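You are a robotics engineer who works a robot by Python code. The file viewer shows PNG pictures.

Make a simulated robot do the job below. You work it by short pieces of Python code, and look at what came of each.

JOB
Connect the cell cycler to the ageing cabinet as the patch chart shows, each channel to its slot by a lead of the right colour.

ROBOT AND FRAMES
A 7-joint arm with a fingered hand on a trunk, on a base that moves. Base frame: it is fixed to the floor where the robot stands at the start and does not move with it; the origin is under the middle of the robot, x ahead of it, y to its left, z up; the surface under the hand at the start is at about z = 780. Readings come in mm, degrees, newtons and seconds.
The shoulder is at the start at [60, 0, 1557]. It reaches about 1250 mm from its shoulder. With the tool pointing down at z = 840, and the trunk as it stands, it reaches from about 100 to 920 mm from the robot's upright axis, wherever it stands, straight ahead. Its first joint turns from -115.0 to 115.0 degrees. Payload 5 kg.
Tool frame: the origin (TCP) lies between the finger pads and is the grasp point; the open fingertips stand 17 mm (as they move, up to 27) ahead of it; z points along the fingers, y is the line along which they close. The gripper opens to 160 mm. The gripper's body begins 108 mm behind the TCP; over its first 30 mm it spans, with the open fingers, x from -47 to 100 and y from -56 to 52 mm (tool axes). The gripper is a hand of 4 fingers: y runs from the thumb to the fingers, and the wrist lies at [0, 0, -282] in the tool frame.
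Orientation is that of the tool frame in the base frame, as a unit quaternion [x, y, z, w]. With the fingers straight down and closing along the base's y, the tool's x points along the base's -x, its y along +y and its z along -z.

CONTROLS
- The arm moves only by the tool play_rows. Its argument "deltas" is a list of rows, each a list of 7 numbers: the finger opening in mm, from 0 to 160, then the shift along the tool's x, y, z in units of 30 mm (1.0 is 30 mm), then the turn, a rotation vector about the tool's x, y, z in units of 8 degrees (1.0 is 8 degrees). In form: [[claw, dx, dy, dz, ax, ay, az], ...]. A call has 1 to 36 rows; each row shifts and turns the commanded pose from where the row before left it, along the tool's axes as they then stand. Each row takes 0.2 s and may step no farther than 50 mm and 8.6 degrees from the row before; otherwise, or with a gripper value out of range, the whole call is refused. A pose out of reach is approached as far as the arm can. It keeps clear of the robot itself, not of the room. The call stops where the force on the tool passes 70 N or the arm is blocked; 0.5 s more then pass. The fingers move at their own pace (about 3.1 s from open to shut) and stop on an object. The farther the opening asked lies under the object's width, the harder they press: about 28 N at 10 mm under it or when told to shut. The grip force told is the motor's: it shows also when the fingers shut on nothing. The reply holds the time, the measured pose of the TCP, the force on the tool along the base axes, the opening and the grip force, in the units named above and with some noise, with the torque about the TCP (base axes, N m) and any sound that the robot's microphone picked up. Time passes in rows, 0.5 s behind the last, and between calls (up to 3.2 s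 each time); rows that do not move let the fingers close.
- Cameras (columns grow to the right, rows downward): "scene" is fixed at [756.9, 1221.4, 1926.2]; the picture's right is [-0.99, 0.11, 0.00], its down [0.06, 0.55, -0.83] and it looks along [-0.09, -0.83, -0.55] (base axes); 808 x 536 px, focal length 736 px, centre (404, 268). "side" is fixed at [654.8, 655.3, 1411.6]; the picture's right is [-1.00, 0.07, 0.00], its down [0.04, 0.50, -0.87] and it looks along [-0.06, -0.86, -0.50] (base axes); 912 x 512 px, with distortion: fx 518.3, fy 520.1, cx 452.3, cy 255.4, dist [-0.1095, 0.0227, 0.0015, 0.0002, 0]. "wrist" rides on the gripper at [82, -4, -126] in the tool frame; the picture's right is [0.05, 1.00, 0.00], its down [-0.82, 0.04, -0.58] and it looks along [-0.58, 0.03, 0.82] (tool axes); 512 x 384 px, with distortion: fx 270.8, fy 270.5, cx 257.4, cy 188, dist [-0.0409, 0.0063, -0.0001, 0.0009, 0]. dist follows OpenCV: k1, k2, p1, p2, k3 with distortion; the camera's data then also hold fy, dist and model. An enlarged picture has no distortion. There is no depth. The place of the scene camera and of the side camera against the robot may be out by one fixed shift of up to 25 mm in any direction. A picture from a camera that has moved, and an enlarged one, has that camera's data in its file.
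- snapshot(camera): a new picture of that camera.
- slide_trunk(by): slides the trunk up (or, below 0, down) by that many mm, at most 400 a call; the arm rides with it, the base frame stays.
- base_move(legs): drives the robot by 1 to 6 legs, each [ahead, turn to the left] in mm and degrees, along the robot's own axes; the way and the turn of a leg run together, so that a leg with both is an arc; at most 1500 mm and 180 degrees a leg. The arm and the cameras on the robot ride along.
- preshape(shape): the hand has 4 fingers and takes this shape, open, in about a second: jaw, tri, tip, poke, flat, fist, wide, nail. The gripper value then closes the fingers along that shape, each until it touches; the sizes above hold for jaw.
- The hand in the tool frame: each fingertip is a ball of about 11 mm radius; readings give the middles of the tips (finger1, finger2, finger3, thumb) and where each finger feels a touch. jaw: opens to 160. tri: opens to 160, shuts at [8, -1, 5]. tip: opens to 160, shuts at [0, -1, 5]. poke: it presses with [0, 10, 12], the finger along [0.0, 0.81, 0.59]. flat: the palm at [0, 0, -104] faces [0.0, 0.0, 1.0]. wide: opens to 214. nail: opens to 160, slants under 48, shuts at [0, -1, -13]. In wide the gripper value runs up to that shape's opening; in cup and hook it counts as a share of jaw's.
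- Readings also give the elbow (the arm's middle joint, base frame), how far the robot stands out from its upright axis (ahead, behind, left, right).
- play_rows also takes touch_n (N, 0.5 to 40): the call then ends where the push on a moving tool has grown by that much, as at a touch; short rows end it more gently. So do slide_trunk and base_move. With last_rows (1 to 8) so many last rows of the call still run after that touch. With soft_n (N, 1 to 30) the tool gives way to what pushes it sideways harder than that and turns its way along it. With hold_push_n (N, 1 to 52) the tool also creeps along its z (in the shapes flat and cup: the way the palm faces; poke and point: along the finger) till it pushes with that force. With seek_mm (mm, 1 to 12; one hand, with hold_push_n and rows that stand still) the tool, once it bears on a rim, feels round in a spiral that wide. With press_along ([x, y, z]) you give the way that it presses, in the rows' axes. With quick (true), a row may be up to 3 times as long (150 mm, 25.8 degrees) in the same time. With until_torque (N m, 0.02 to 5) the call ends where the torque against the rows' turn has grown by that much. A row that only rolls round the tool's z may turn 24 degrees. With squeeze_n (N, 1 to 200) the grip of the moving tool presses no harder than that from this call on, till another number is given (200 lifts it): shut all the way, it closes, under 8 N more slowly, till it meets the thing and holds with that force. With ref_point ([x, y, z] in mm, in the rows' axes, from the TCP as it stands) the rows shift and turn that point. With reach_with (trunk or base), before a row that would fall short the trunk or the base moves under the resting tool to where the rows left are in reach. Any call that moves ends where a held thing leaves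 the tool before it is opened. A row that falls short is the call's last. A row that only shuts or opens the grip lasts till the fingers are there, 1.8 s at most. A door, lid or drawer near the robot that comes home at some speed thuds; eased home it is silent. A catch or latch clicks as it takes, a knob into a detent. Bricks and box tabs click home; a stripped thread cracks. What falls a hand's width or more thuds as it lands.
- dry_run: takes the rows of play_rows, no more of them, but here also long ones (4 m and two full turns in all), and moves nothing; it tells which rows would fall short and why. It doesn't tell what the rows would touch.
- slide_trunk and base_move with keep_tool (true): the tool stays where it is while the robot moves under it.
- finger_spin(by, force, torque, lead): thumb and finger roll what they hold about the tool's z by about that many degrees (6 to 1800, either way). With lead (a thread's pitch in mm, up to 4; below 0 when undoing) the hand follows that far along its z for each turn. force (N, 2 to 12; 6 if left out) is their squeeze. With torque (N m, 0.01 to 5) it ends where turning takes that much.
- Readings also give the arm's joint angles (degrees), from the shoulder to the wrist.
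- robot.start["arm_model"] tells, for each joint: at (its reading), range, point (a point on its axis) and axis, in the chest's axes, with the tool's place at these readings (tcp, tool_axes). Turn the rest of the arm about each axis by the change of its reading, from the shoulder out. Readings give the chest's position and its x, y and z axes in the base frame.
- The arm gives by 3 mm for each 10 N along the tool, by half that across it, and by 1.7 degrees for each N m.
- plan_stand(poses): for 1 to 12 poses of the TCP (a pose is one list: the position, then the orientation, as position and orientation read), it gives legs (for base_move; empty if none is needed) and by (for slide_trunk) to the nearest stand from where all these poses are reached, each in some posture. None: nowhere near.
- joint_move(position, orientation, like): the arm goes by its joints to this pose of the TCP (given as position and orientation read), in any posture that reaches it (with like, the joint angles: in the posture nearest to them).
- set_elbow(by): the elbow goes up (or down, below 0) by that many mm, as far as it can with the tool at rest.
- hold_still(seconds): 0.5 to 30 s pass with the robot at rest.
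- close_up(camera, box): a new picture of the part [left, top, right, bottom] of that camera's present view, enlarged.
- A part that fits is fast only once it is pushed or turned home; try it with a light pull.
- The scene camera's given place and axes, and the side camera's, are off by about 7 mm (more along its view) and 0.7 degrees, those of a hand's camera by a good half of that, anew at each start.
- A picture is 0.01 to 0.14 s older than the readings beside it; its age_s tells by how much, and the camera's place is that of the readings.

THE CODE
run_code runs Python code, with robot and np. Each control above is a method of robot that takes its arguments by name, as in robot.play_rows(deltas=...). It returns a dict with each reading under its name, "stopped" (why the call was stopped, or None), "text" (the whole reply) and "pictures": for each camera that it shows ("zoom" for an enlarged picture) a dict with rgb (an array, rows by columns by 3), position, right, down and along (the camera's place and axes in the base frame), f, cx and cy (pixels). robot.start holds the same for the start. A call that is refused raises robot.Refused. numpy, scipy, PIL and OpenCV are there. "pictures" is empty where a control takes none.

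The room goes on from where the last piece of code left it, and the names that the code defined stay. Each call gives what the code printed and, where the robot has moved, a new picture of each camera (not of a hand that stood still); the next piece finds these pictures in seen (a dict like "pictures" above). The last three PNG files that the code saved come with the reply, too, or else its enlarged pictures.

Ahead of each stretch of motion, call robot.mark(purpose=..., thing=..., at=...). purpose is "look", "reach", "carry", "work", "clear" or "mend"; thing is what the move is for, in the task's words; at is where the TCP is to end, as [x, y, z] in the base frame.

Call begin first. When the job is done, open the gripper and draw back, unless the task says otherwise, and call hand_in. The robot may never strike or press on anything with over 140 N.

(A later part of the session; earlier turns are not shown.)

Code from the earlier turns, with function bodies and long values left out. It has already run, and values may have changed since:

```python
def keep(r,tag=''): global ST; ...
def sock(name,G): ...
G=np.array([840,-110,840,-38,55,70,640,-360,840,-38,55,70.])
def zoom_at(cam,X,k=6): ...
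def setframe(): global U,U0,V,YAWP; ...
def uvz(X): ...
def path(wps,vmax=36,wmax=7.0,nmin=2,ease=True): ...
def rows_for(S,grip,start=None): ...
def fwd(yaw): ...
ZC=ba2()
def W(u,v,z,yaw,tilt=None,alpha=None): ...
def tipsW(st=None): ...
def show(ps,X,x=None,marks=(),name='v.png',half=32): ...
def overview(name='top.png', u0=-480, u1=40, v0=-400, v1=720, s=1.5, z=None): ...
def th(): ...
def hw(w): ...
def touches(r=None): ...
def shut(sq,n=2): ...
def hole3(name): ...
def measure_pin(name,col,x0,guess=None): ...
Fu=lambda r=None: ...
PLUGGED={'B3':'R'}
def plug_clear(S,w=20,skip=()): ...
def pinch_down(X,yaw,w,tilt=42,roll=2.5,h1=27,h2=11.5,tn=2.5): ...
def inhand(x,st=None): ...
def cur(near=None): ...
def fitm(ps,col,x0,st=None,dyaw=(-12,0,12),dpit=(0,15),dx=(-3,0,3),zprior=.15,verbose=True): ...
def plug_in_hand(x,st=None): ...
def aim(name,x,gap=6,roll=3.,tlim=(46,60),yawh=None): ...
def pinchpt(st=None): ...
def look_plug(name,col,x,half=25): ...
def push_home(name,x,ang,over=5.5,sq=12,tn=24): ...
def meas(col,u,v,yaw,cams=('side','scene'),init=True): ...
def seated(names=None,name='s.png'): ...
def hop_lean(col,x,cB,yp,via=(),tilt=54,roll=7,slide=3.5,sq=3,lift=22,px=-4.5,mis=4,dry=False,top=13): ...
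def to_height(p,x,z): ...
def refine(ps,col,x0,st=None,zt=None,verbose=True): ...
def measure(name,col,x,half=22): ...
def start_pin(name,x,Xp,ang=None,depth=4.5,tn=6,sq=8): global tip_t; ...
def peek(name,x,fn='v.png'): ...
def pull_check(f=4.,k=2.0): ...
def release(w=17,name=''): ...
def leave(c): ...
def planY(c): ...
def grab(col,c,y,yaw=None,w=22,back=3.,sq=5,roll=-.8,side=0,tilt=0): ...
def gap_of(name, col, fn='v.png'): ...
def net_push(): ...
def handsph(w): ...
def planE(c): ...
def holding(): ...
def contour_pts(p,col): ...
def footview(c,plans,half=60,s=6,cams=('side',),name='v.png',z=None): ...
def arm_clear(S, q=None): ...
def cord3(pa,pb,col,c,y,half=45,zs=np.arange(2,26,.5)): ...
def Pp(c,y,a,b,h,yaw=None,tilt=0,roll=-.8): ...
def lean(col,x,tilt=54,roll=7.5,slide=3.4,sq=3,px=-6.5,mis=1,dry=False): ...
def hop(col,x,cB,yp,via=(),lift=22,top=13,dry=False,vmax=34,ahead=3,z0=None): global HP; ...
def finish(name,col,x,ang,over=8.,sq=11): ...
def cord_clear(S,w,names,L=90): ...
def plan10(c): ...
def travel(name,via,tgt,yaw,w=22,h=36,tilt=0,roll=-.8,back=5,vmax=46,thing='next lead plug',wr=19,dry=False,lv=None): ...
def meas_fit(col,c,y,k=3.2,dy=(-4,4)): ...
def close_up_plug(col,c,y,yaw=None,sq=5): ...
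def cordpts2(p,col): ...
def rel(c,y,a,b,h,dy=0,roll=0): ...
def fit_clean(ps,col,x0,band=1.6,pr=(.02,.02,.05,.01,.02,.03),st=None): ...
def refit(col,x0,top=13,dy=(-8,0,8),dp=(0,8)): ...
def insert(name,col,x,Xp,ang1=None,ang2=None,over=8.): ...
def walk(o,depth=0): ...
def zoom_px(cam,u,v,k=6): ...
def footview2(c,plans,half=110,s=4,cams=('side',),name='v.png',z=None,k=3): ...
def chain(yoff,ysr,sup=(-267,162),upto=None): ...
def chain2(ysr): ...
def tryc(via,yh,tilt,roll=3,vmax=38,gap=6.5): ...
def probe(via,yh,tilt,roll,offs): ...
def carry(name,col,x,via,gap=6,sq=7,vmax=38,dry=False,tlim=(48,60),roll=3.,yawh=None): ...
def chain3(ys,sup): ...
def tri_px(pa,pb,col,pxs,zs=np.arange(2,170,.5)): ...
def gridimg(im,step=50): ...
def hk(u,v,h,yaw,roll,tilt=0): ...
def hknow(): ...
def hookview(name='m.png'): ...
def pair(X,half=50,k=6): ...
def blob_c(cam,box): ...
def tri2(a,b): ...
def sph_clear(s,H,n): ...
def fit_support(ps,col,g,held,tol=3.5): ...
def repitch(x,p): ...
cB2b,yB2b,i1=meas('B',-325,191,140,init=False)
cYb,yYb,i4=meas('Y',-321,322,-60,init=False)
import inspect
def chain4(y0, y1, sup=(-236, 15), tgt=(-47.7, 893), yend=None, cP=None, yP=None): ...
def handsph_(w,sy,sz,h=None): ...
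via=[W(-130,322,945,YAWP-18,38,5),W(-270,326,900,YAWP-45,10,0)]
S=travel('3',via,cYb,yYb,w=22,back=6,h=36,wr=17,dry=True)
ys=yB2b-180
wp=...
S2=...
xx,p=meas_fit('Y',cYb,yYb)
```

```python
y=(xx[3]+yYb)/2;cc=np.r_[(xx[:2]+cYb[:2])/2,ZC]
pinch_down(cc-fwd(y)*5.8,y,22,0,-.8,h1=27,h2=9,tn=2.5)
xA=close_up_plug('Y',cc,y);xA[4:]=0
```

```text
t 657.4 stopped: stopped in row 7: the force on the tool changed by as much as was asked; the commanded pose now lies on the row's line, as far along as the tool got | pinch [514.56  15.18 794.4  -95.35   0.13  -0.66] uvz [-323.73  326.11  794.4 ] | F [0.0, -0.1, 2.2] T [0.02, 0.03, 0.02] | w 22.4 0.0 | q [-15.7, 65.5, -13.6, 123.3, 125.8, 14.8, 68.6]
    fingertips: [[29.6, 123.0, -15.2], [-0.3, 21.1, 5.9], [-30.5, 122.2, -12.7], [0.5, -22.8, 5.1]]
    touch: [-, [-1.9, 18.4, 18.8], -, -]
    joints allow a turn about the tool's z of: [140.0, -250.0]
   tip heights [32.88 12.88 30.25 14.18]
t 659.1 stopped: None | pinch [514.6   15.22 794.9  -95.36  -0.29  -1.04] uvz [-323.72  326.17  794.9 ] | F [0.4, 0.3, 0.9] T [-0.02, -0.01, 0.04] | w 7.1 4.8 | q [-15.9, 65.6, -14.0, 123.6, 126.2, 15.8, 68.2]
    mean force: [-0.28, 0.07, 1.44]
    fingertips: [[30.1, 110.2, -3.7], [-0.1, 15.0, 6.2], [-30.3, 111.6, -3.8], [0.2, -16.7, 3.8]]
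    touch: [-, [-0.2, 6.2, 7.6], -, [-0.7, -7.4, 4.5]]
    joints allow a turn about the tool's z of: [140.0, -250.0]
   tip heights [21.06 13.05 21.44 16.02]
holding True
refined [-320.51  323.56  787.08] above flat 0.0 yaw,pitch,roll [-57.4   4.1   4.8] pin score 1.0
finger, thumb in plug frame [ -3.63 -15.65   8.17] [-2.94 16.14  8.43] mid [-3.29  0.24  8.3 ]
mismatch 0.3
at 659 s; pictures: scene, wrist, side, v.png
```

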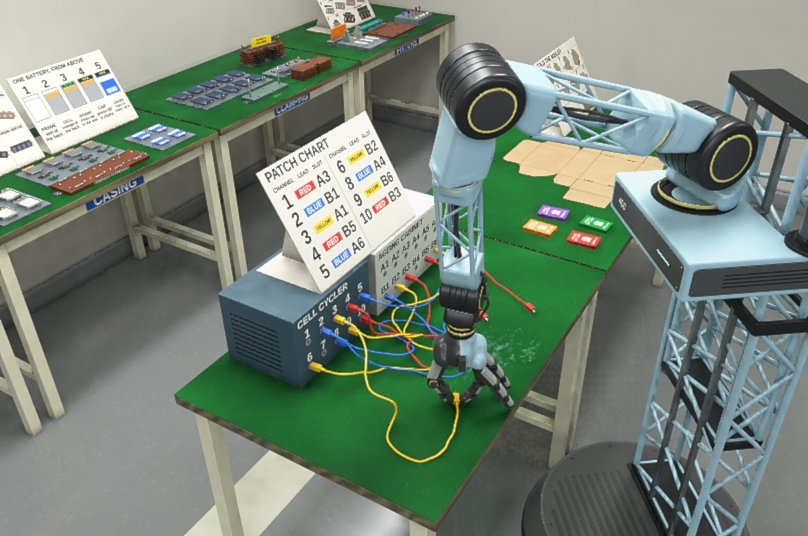

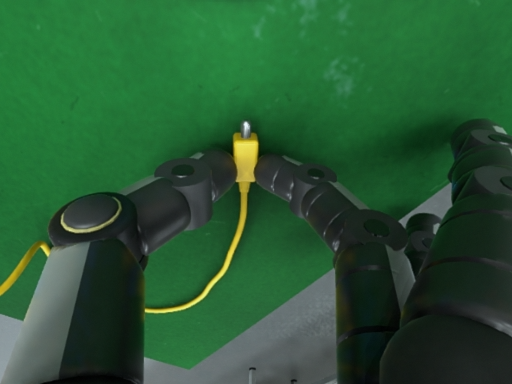

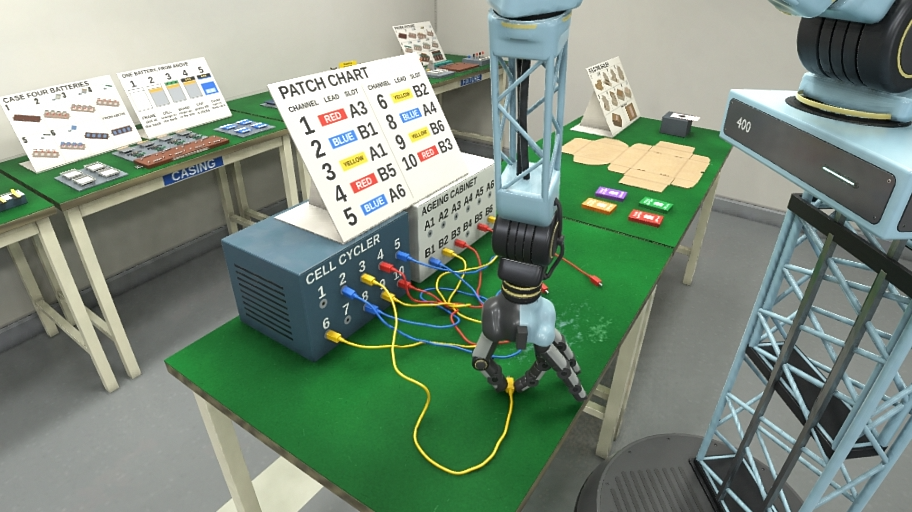

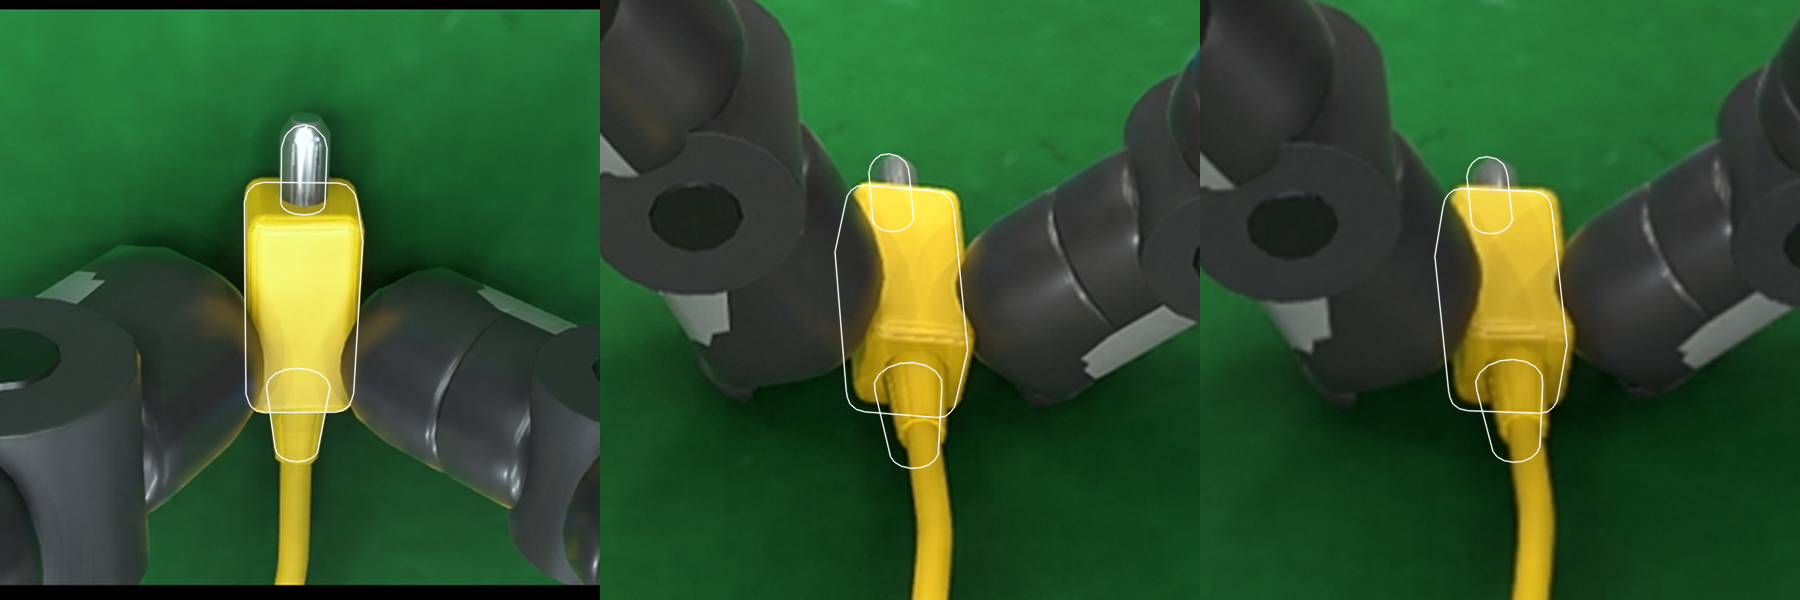

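```python
sup=cB2b+U*.9+V*.4
xA[:3]+=fwd(xA[3])*.8
x=hop('Y',xA,sup,yB2b-180,ahead=3.5,vmax=26)
```

```text
rows 8 clear [237.36 249.82  10.46] plugged 222.0
t 661.2 stopped: None | pinch [430.8  -91.62 806.6  -77.5    0.23   0.11] uvz [-324.88  190.39  806.6 ] | F [-0.3, -0.7, -1.1] T [0.0, -0.01, 0.01] | w 7.1 4.7 | q [-17.4, 70.7, -28.4, 132.5, 125.4, 33.0, 44.4]
    fingertips: [[30.1, 99.9, 1.9], [-0.1, 15.0, 6.2], [-29.4, 99.9, 1.5], [0.2, -16.7, 3.8]]
    touch: [-, [0.4, 5.6, 5.9], -, [-0.1, -7.7, 5.3]]
    joints allow a turn about the tool's z of: [180.0, -180.0]
   tip heights [29.63 25.05 29.79 27.39]
refined [-320.49  188.11  800.28] above flat 13.2 yaw,pitch,roll [-40.    4.4   3.3] pin score 1.0
finger, thumb in plug frame [ -4.48 -15.72   6.63] [-4.06 16.07  7.1 ] mid [-4.27  0.18  6.86]
off the support (along, left) [1.3 0.3] z err -1.6
at 661 s; pictures: scene, wrist, side, v.png
```

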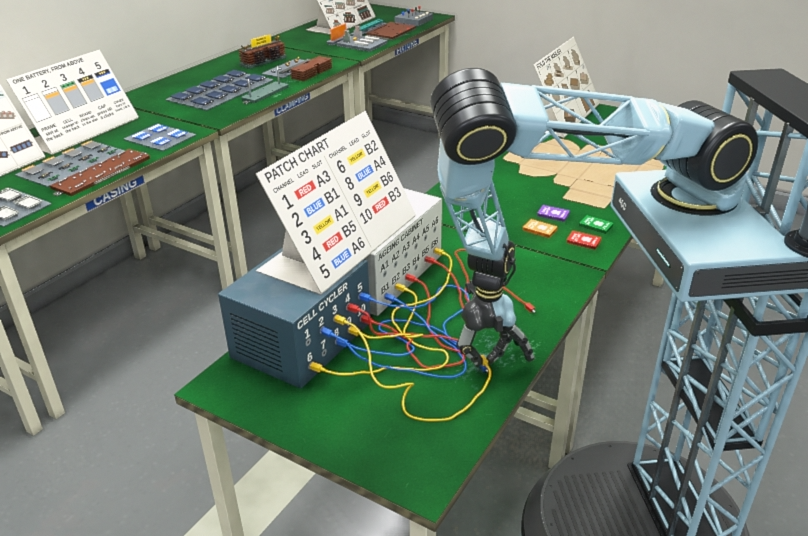

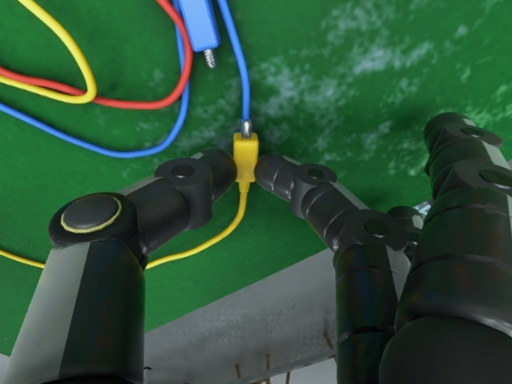

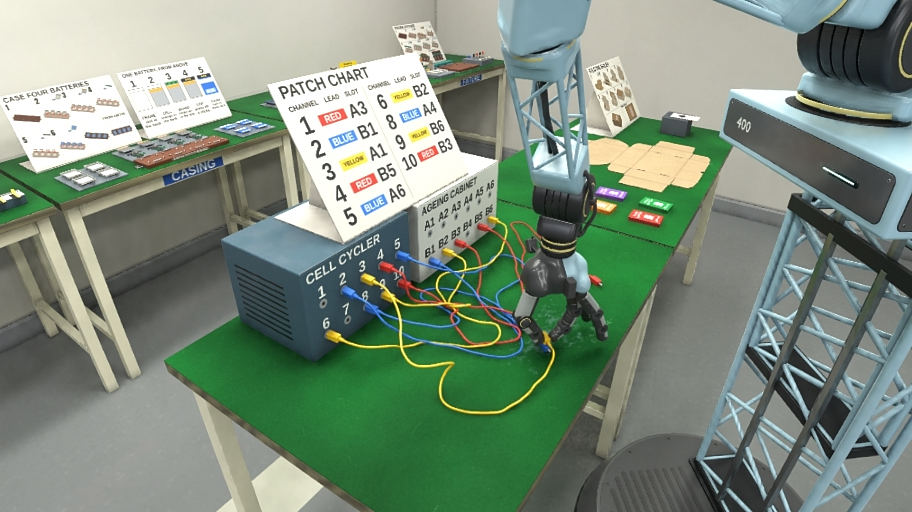

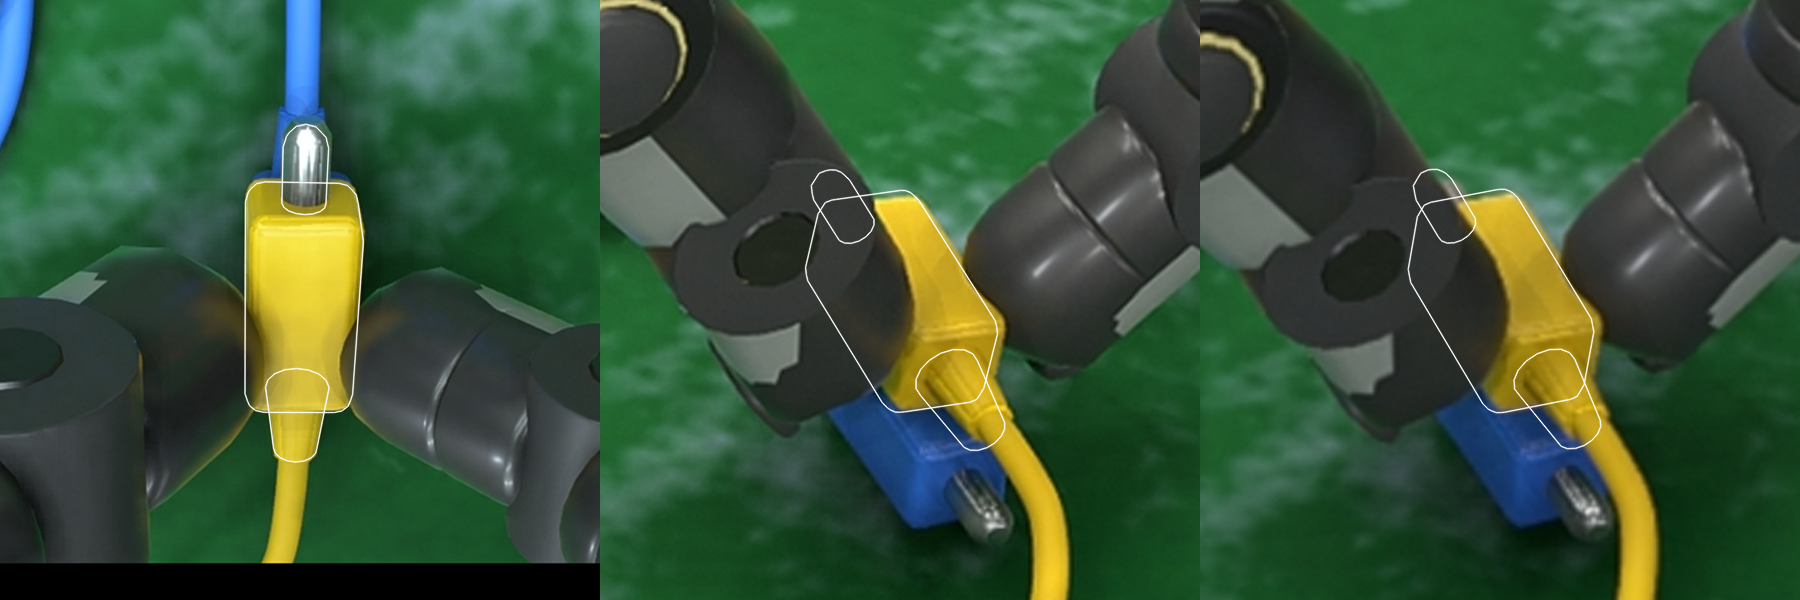

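```python
HP['z']=cur()[2]-.3
x[4]=0
x=lean('Y',x,tilt=53,px=-6.5,mis=1,roll=7.5,slide=3.9)
```

```text
clear [250.11 262.4    1.66] plugged 235.0
t 663.3 stopped: None | pinch [429.04 -88.53 803.58 -78.26  52.73   7.47] uvz [-328.16  191.76  803.58] | F [0.7, -0.5, 0.5] T [0.02, 0.01, 0.01] | w 4.2 3.0 | q [-60.5, 89.8, -30.5, 122.2, 147.4, -10.5, 67.4]
    fingertips: [[30.5, 108.9, -3.7], [-0.2, 11.6, 6.4], [-29.1, 110.1, -2.8], [-0.1, -13.7, 4.1]]
    touch: [-, [1.1, 7.0, 6.1], -, [-1.2, -6.9, 4.4]]
    joints allow a turn about the tool's z of: [120.0, -270.0]
   tip heights [66.56 23.63 19.15 21.8 ]
holding True
refined [-323.23  187.91  800.28] above flat 13.2 yaw,pitch,roll [-41.2   3.5   0.2] pin score 1.0
finger, thumb in plug frame [ -5.05 -11.94   4.29] [-7.16 13.32  2.49] mid [-6.1   0.69  3.39]
mismatch -0.5
at 663 s; pictures: scene, wrist, side, v.png
```

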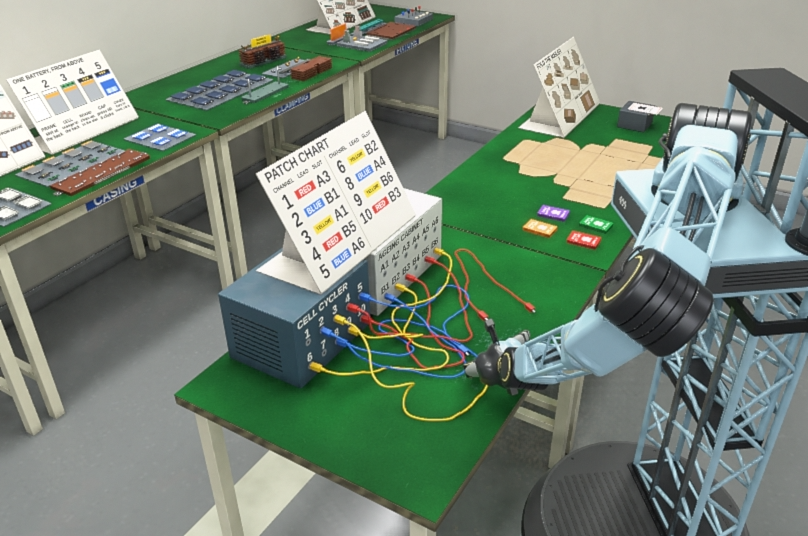

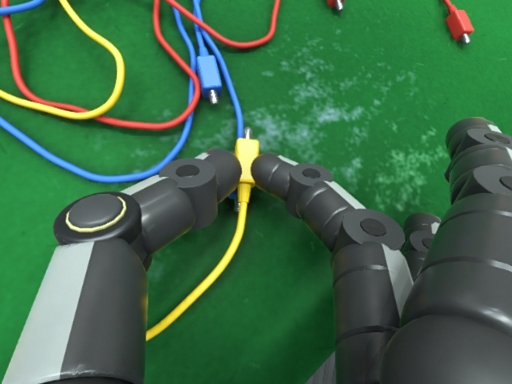

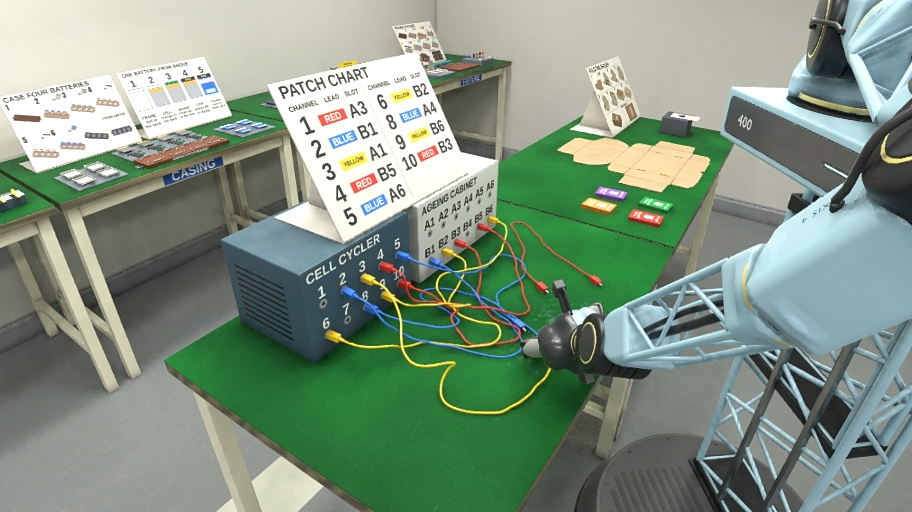

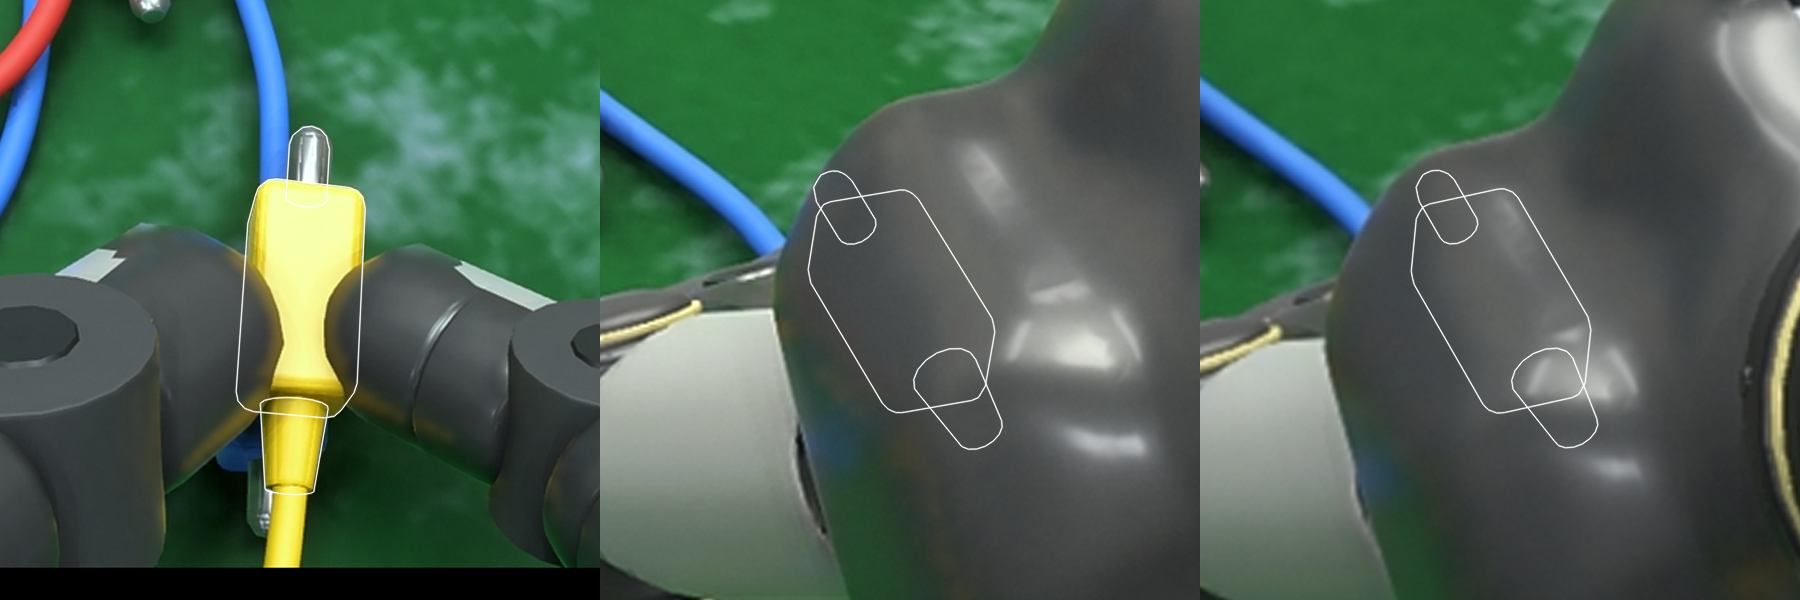

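```python
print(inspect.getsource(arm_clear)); print(ST['elbow'])
viaA=[W(-290,184,850,YAWP-36,53,7.5),W(-170,140,905,YAWP-17,53,6)]
S=carry('A1','Y',x,viaA,gap=6.5,roll=3,dry=True)
e=S[-1];P=[]
for du,dy in ((8,-1),(16,-2),(24,-2),(26,-6)):
    p=e.copy();p[:3]+=U*du;p[3]+=dy;P.append(p)
print(robot.dry_run(deltas=rows_for(np.vstack([S,P]),0))['text'][:300])
q=np.array(ST['joint angles']);ch=np.array(ST['chest']['position']) if isinstance(ST['chest'],dict) else ST['chest'];print(ST['chest'])
```

```text
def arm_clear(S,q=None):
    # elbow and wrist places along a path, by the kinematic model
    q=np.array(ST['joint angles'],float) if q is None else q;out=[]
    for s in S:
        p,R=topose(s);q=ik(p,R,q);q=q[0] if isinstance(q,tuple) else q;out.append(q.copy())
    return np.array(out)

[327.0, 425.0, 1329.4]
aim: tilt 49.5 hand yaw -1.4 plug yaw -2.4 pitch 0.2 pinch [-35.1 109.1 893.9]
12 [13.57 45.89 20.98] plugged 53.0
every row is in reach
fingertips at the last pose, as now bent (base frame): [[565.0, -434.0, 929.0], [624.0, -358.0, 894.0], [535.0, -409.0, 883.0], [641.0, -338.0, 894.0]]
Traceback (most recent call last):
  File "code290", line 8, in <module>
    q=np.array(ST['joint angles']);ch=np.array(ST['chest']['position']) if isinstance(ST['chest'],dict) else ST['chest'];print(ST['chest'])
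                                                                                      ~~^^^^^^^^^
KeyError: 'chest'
at 663 s; pictures: scene, wrist, side
```

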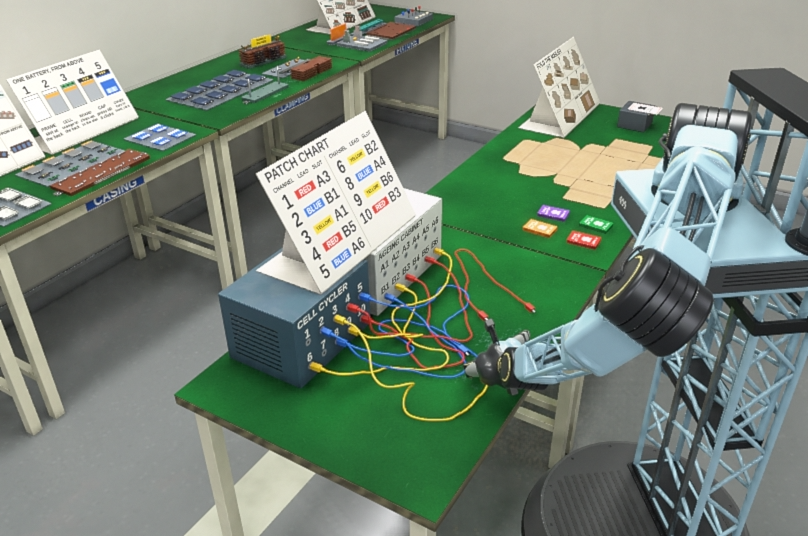

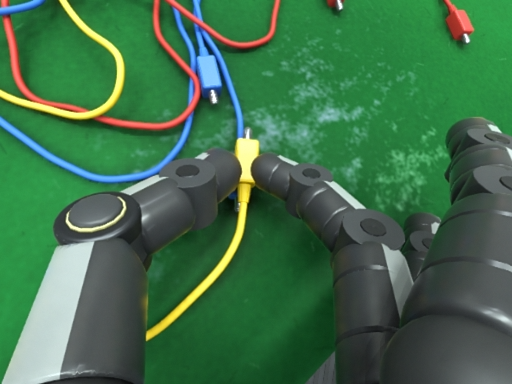

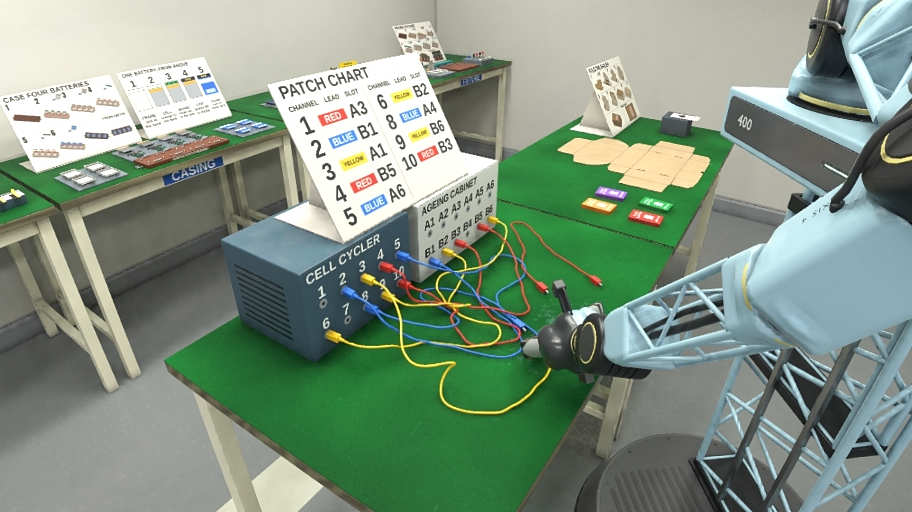

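```python
x,Xp=carry('A1','Y',x,viaA,gap=6.5,roll=3)
```

```text
aim: tilt 49.5 hand yaw -1.4 plug yaw -2.4 pitch 0.2 pinch [-35.1 109.1 893.9]
12 [13.57 45.89 20.98] plugged 53.0
t 667.9 stopped: None | pinch [ 611.62 -332.85  894.61  -39.23   49.26    3.5 ] uvz [-34.4  109.69 894.61] | F [-0.2, 0.3, 0.2] T [0.02, -0.01, 0.03] | w 4.9 6.7 | q [-9.9, 74.8, -34.5, 125.7, 5.1, -52.1, 133.6]
    fingertips: [[30.3, 95.1, 4.7], [-0.2, 11.6, 6.4], [-30.2, 94.9, 4.1], [-0.8, -12.6, 3.2]]
    touch: [-, [-0.5, 6.3, 5.1], -, [-1.0, -6.2, 3.6]]
    joints allow a turn about the tool's z of: [170.0, -100.0]
holding True F uvz [-0.34  0.12  0.2 ]
pin centre - hole [-8.68  0.45  1.78] yaw,pitch [-0.6  2.2] dt -0.6 each [-0.6 -0.6] [ 8. 40.] [14, 49] view off [0.3 0.6 0.1]
finger, thumb in plug frame [ -5.04 -11.12   3.57] [-7.41 13.18  2.92] mid [-6.23  1.03  3.24]
at 668 s; pictures: scene, wrist, side, v.png
```

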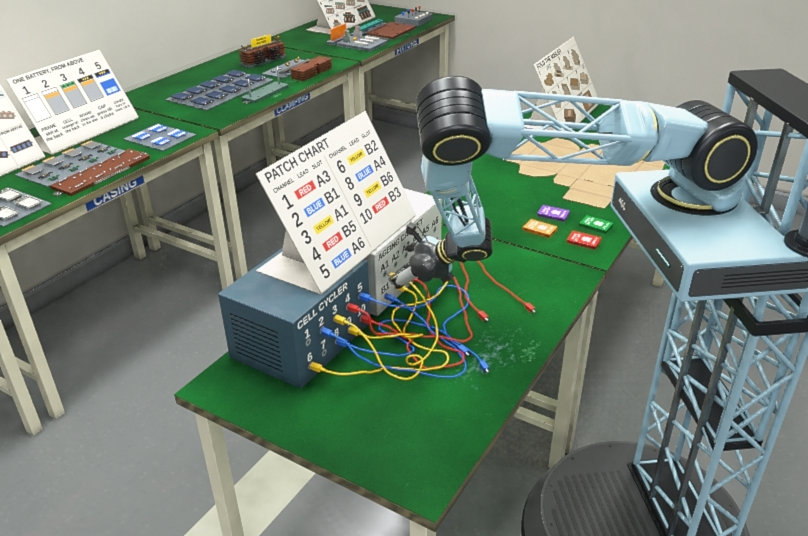

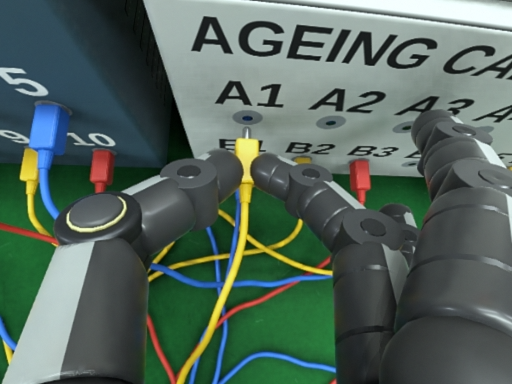

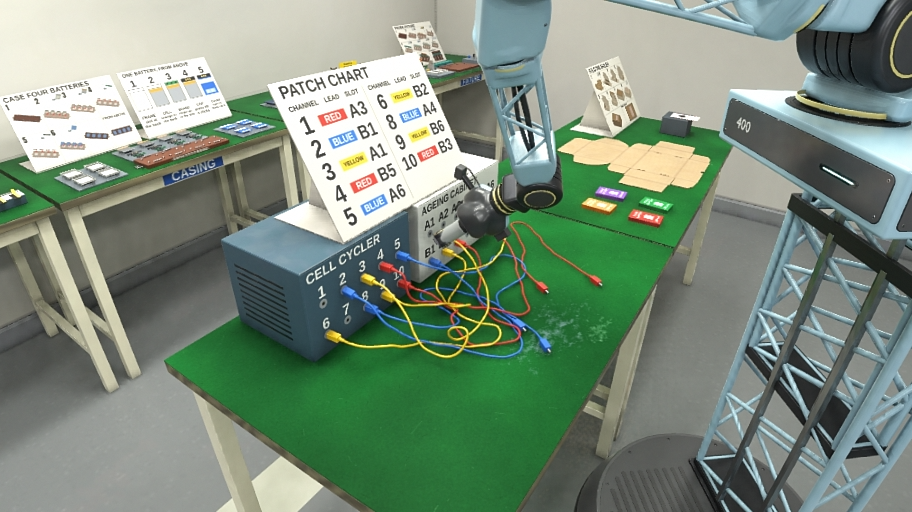

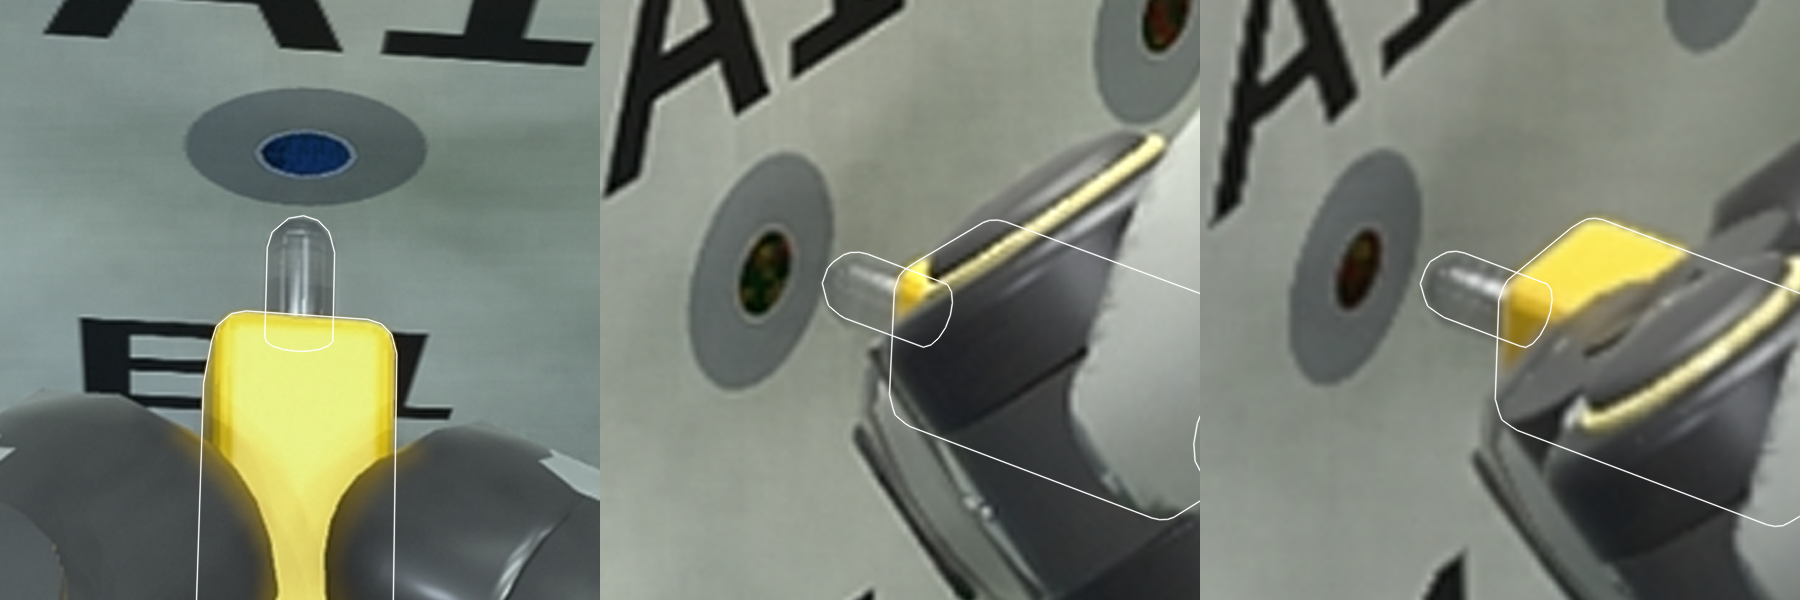

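```python
x,ok=insert('A1','Y',x,Xp,[YAWP-4.5,49.3,3.5],[YAWP-6,49.3,3.5]);print(ok,PLUGGED)
```

```text
t 668.6 stopped: None | pinch [ 615.93 -333.8   892.75  -42.1    49.81    3.09] uvz [-30.42 111.57 892.75] | F [-1.2, 0.7, -0.8] T [-0.03, 0.0, -0.03] | w 4.9 6.8 | q [-10.5, 74.7, -33.9, 124.7, 8.3, -49.6, 133.8]
    fingertips: [[30.3, 95.1, 4.7], [-0.2, 11.6, 6.4], [-30.2, 94.9, 4.1], [-0.8, -12.6, 3.2]]
    touch: [-, [0.1, 6.8, 4.8], -, [-0.4, -6.0, 4.1]]
    joints allow a turn about the tool's z of: [170.0, -100.0]
tip-hole [-2.14  0.91  0.29]
t 670.0 stopped: None | pinch [ 617.86 -338.3   892.7   -42.23   49.11    3.69] uvz [-26.13 109.18 892.7 ] | F [-2.1, 1.9, 0.2] T [-0.02, 0.02, 0.0] | w 4.2 8.1 | q [-10.1, 74.3, -34.1, 124.1, 7.5, -48.1, 133.4]
    fingertips: [[30.3, 95.1, 4.7], [-0.2, 11.6, 6.4], [-30.2, 94.9, 4.1], [0.1, -13.8, 3.1]]
    touch: [-, [-0.1, 6.5, 5.6], -, [0.4, -5.8, 3.9]]
    joints allow a turn about the tool's z of: [170.0, -110.0]
F uvz [-2.82  0.22  0.2 ] tip-hole (rigid) [ 2.11 -1.58 -0.1 ] spare u -3.2
side [ 0.   -1.59  0.46] go 14.5
t 671.4 stopped: None | pinch [ 624.49 -344.08  892.91  -43.94   49.16    3.59] uvz [-17.36 108.64 892.91] | F [-11.0, 10.9, 0.5] T [-0.04, -0.02, -0.29] | w 5.3 11.5 | q [-10.1, 73.9, -34.5, 122.9, 8.3, -45.7, 133.8]
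    fingertips: [[29.9, 95.4, 3.8], [-0.2, 11.6, 6.4], [-30.2, 94.9, 4.1], [-0.2, -12.1, 1.8]]
    touch: [[36.3, 96.5, 11.2], [-0.2, 7.0, 4.8], -, [-0.4, -6.1, 4.3]]
    joints allow a turn about the tool's z of: [170.0, -110.0]
    heard: snap
F uvz [-15.37   1.92   0.5 ]
net 12.6
t 672.0 stopped: None | pinch [ 624.12 -342.58  893.13  -43.68   49.58    3.41] uvz [-18.56 109.61 893.13] | F [4.0, -2.4, 0.3] T [-0.03, -0.03, 0.0] | w 5.1 10.7 | q [-10.1, 74.0, -34.3, 123.4, 8.6, -46.8, 133.7]
    fingertips: [[29.9, 95.4, 3.8], [-0.2, 11.6, 6.4], [-30.2, 94.9, 4.1], [-0.8, -13.2, 2.9]]
    touch: [[36.3, 94.1, 11.6], [0.7, 7.5, 5.2], -, [0.9, -6.3, 4.3]]
    joints allow a turn about the tool's z of: [170.0, -110.0]
pull 10.9 F uvz [4.63 0.54 0.3 ] hand moved [-1.2  1.   0.2] k 1.84
True {'B3': 'R', '10': 'R', 'B2': 'Y', '6': 'Y', 'B6': 'Y', '9': 'Y', '8': 'B', 'B1': 'B', 'B5': 'R', '4': 'R', '2': 'B', '5': 'B', '3': 'Y', 'A1': 'Y'}
at 672 s; pictures: scene, wrist, side, m.png, v.png
```

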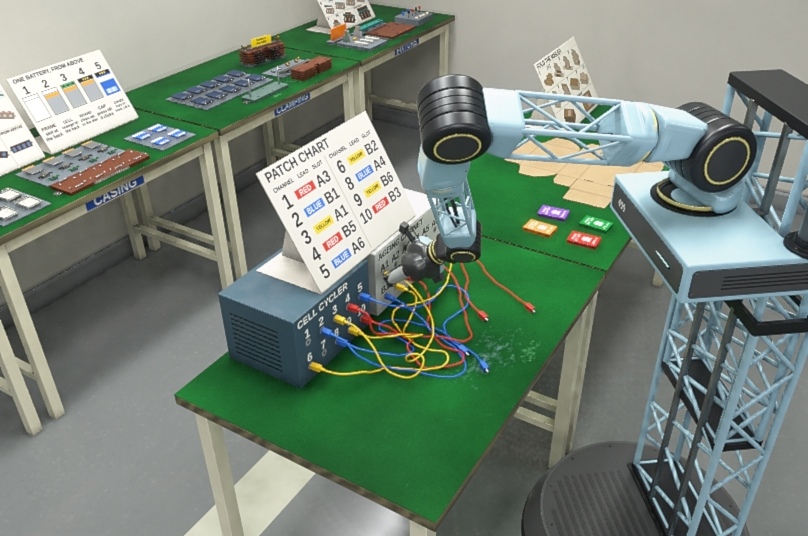

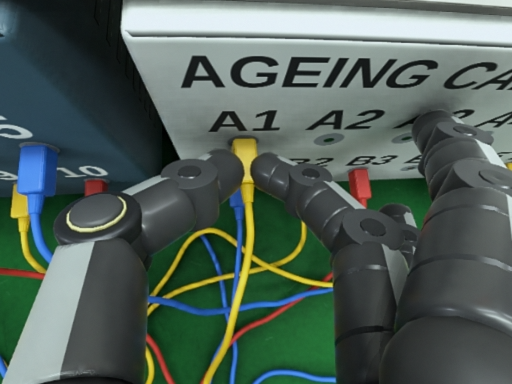

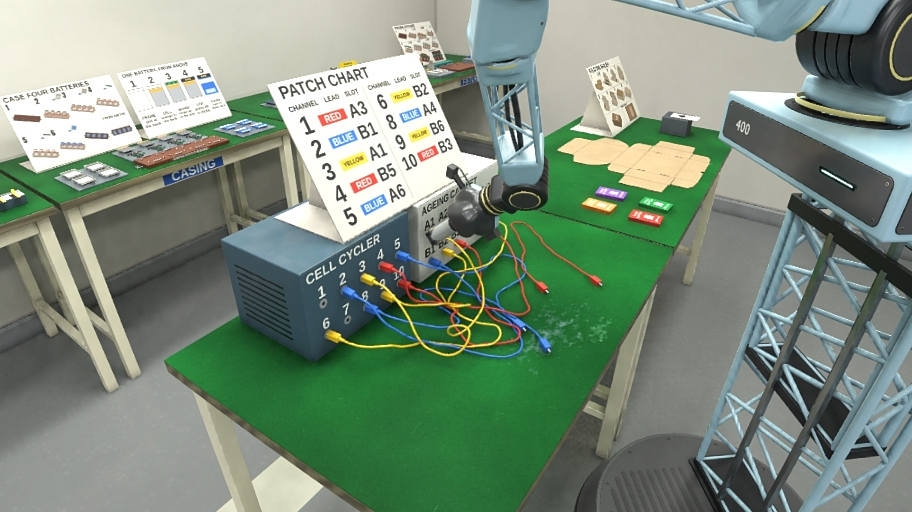

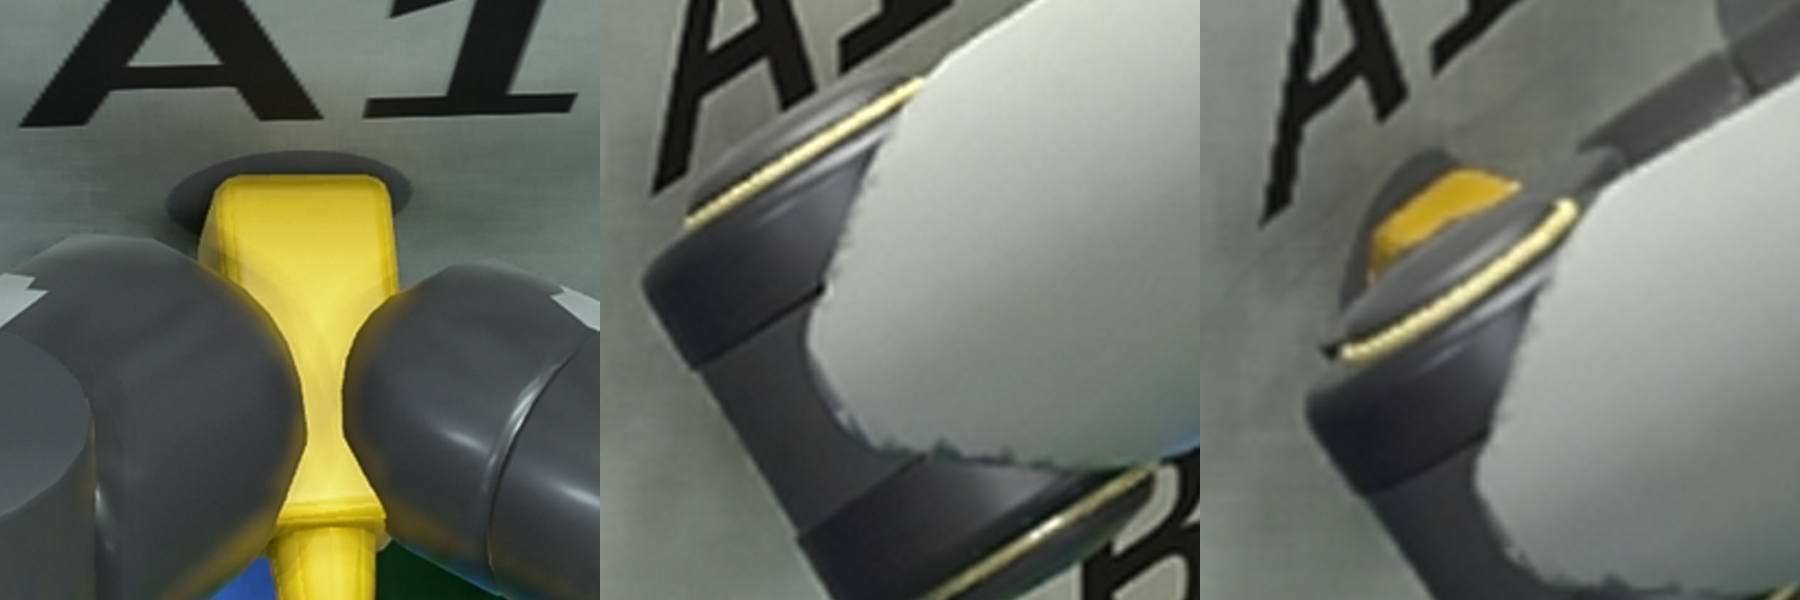

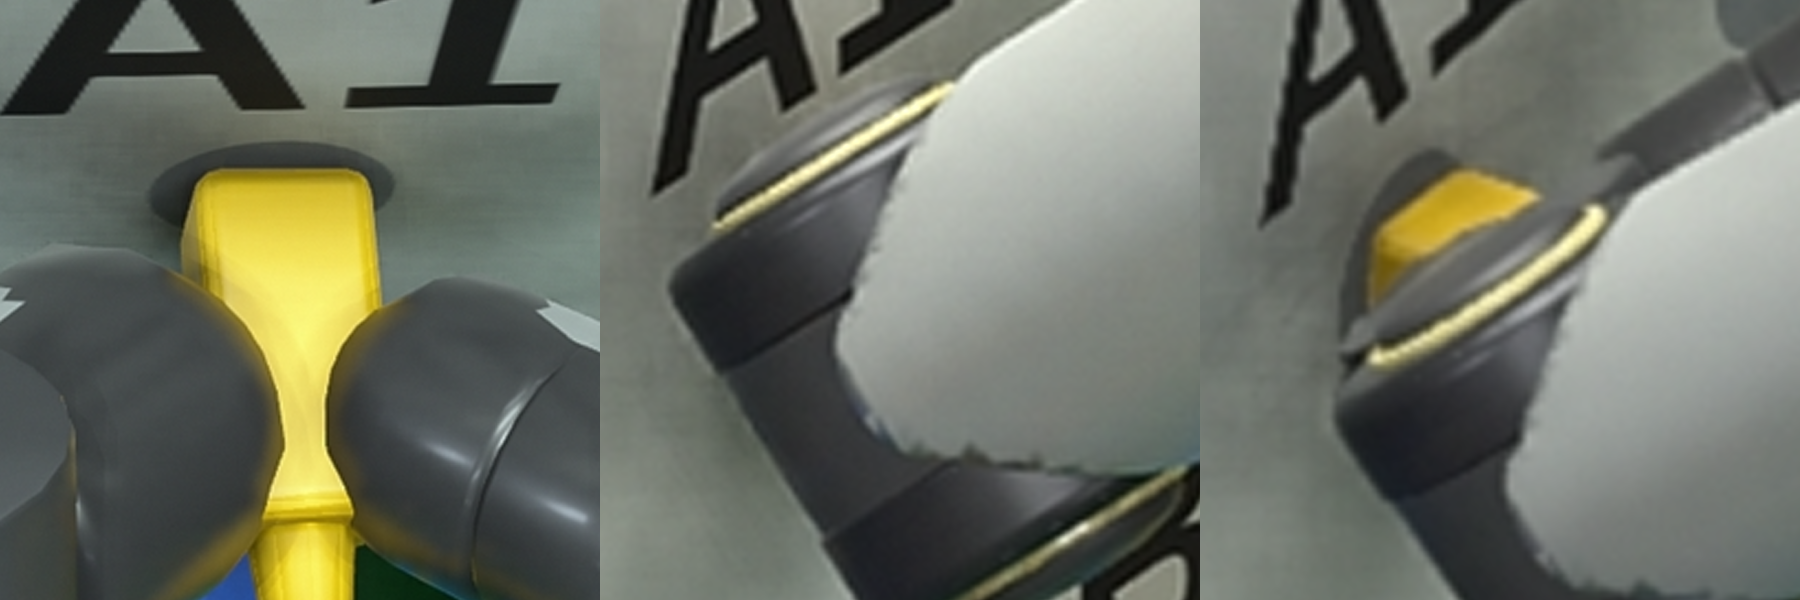

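```python
overview()
cB2b,yB2b,_=meas('B',-325,191,140.5,init=False)
cR3a,yR3a,_=meas('R',-236,15,149,init=False)
cR3b,yR3b,_=meas('R',-326,-78,149,init=False)
def chain5(y0,y1,cP,sup,tgt=(-47.7,893),lean=53):
    c=cur();y=YAWP+y0;yend=360*round(y1/360);a=uvz(cP);r0=c[3]-YAWP;b=uvz(c[:3])
    wp=[c,leave(c),W(-130,b[1]*.7+a[1]*.3,945,YAWP+r0+(y0-r0)*.15,35,2),W(a[0]+50,b[1]*.2+a[1]*.8,925,YAWP+r0+(y0-r0)*.6,8,0),Pp(cP,y,-6,0,40),Pp(cP,y,-6,0,13),
        W((a[0]+sup[0])/2,(a[1]+sup[1])/2,860,YAWP+(y0+y1)/2,0,0),W(*sup,806,YAWP+y1,0,0),W(*sup,803,YAWP+y1,lean,7.5),W(-160,tgt[0],890,YAWP+yend-6,lean,6),W(-34,*tgt,YAWP+yend-4,50,3),W(-12,*tgt,YAWP+yend-6,50,3)]
    parts_=[path(wp[:5],vmax=140,wmax=22,ease=False),wp[5][None],path(wp[5:8],vmax=140,wmax=22,ease=False),path(wp[7:9],vmax=140,wmax=14,ease=False),path(wp[8:],vmax=90,wmax=14,ease=False)]
    return np.vstack(parts_),np.cumsum([len(p) for p in parts_])
for y0,y1 in ((140,-31),(-220,-31),(140,329)):
    for sp in ((-236,15),(-326,-78)):
        S,n=chain5(y0,y1,cB2b,sp)
        try: print(y0,y1,sp,n,robot.dry_run(deltas=rows_for(S[:36],0))['text'].split('\n')[0][:200])
        except Exception as e: print(y0,y1,n,e)
```

```text
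plug [430.8  -90.32 787.08] 102.9 res 0.05 uvz [-325.67  191.42  787.08]
   rel yaw 140.6
plug [ 394.21 -284.41  787.08] 111.8 res 0.08 uvz [-236.18   15.35  787.08]
   rel yaw 149.4
plug [ 265.95 -303.16  787.08] 111.7 res 0.09 uvz [-326.33  -77.79  787.08]
   rel yaw 149.3
140 -31 (-236, 15) [ 8  9 17 21 25] every row is in reach
140 -31 (-326, -78) [ 8  9 17 21 25] every row is in reach
-220 -31 (-236, 15) [11 12 21 25 29] would fall short: row 25, 26, 27, 28, 29 (row 25: the arm would meet the robot's body; short by 2.0 mm and 15.0 degrees; another posture of the arm reaches the last pose; with reach_with the robot loo
-220 -31 (-326, -78) [11 12 21 25 29] would fall short: row 24, 25, 26, 27, 28, 29 (row 24: the arm would meet the robot's body; short by 2.0 mm and 13.0 degrees; another posture of the arm reaches the last pose; with reach_with the robot
140 329 (-236, 15) [ 8  9 18 22 26] would fall short: row 22, 23, 24, 25, 26 (row 22: the arm would meet the robot's body; short by 1.0 mm and 3.0 degrees; another posture of the arm reaches the last pose; with reach_with the robot look
140 329 (-326, -78) [ 8  9 18 22 26] would fall short: row 21, 22, 23, 24, 25, 26 (row 21: the arm would meet the robot's body; short by 0.0 mm and 3.0 degrees; another posture of the arm reaches the last pose; with reach_with the robot
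at 672 s; pictures: scene, wrist, side, top.png
```

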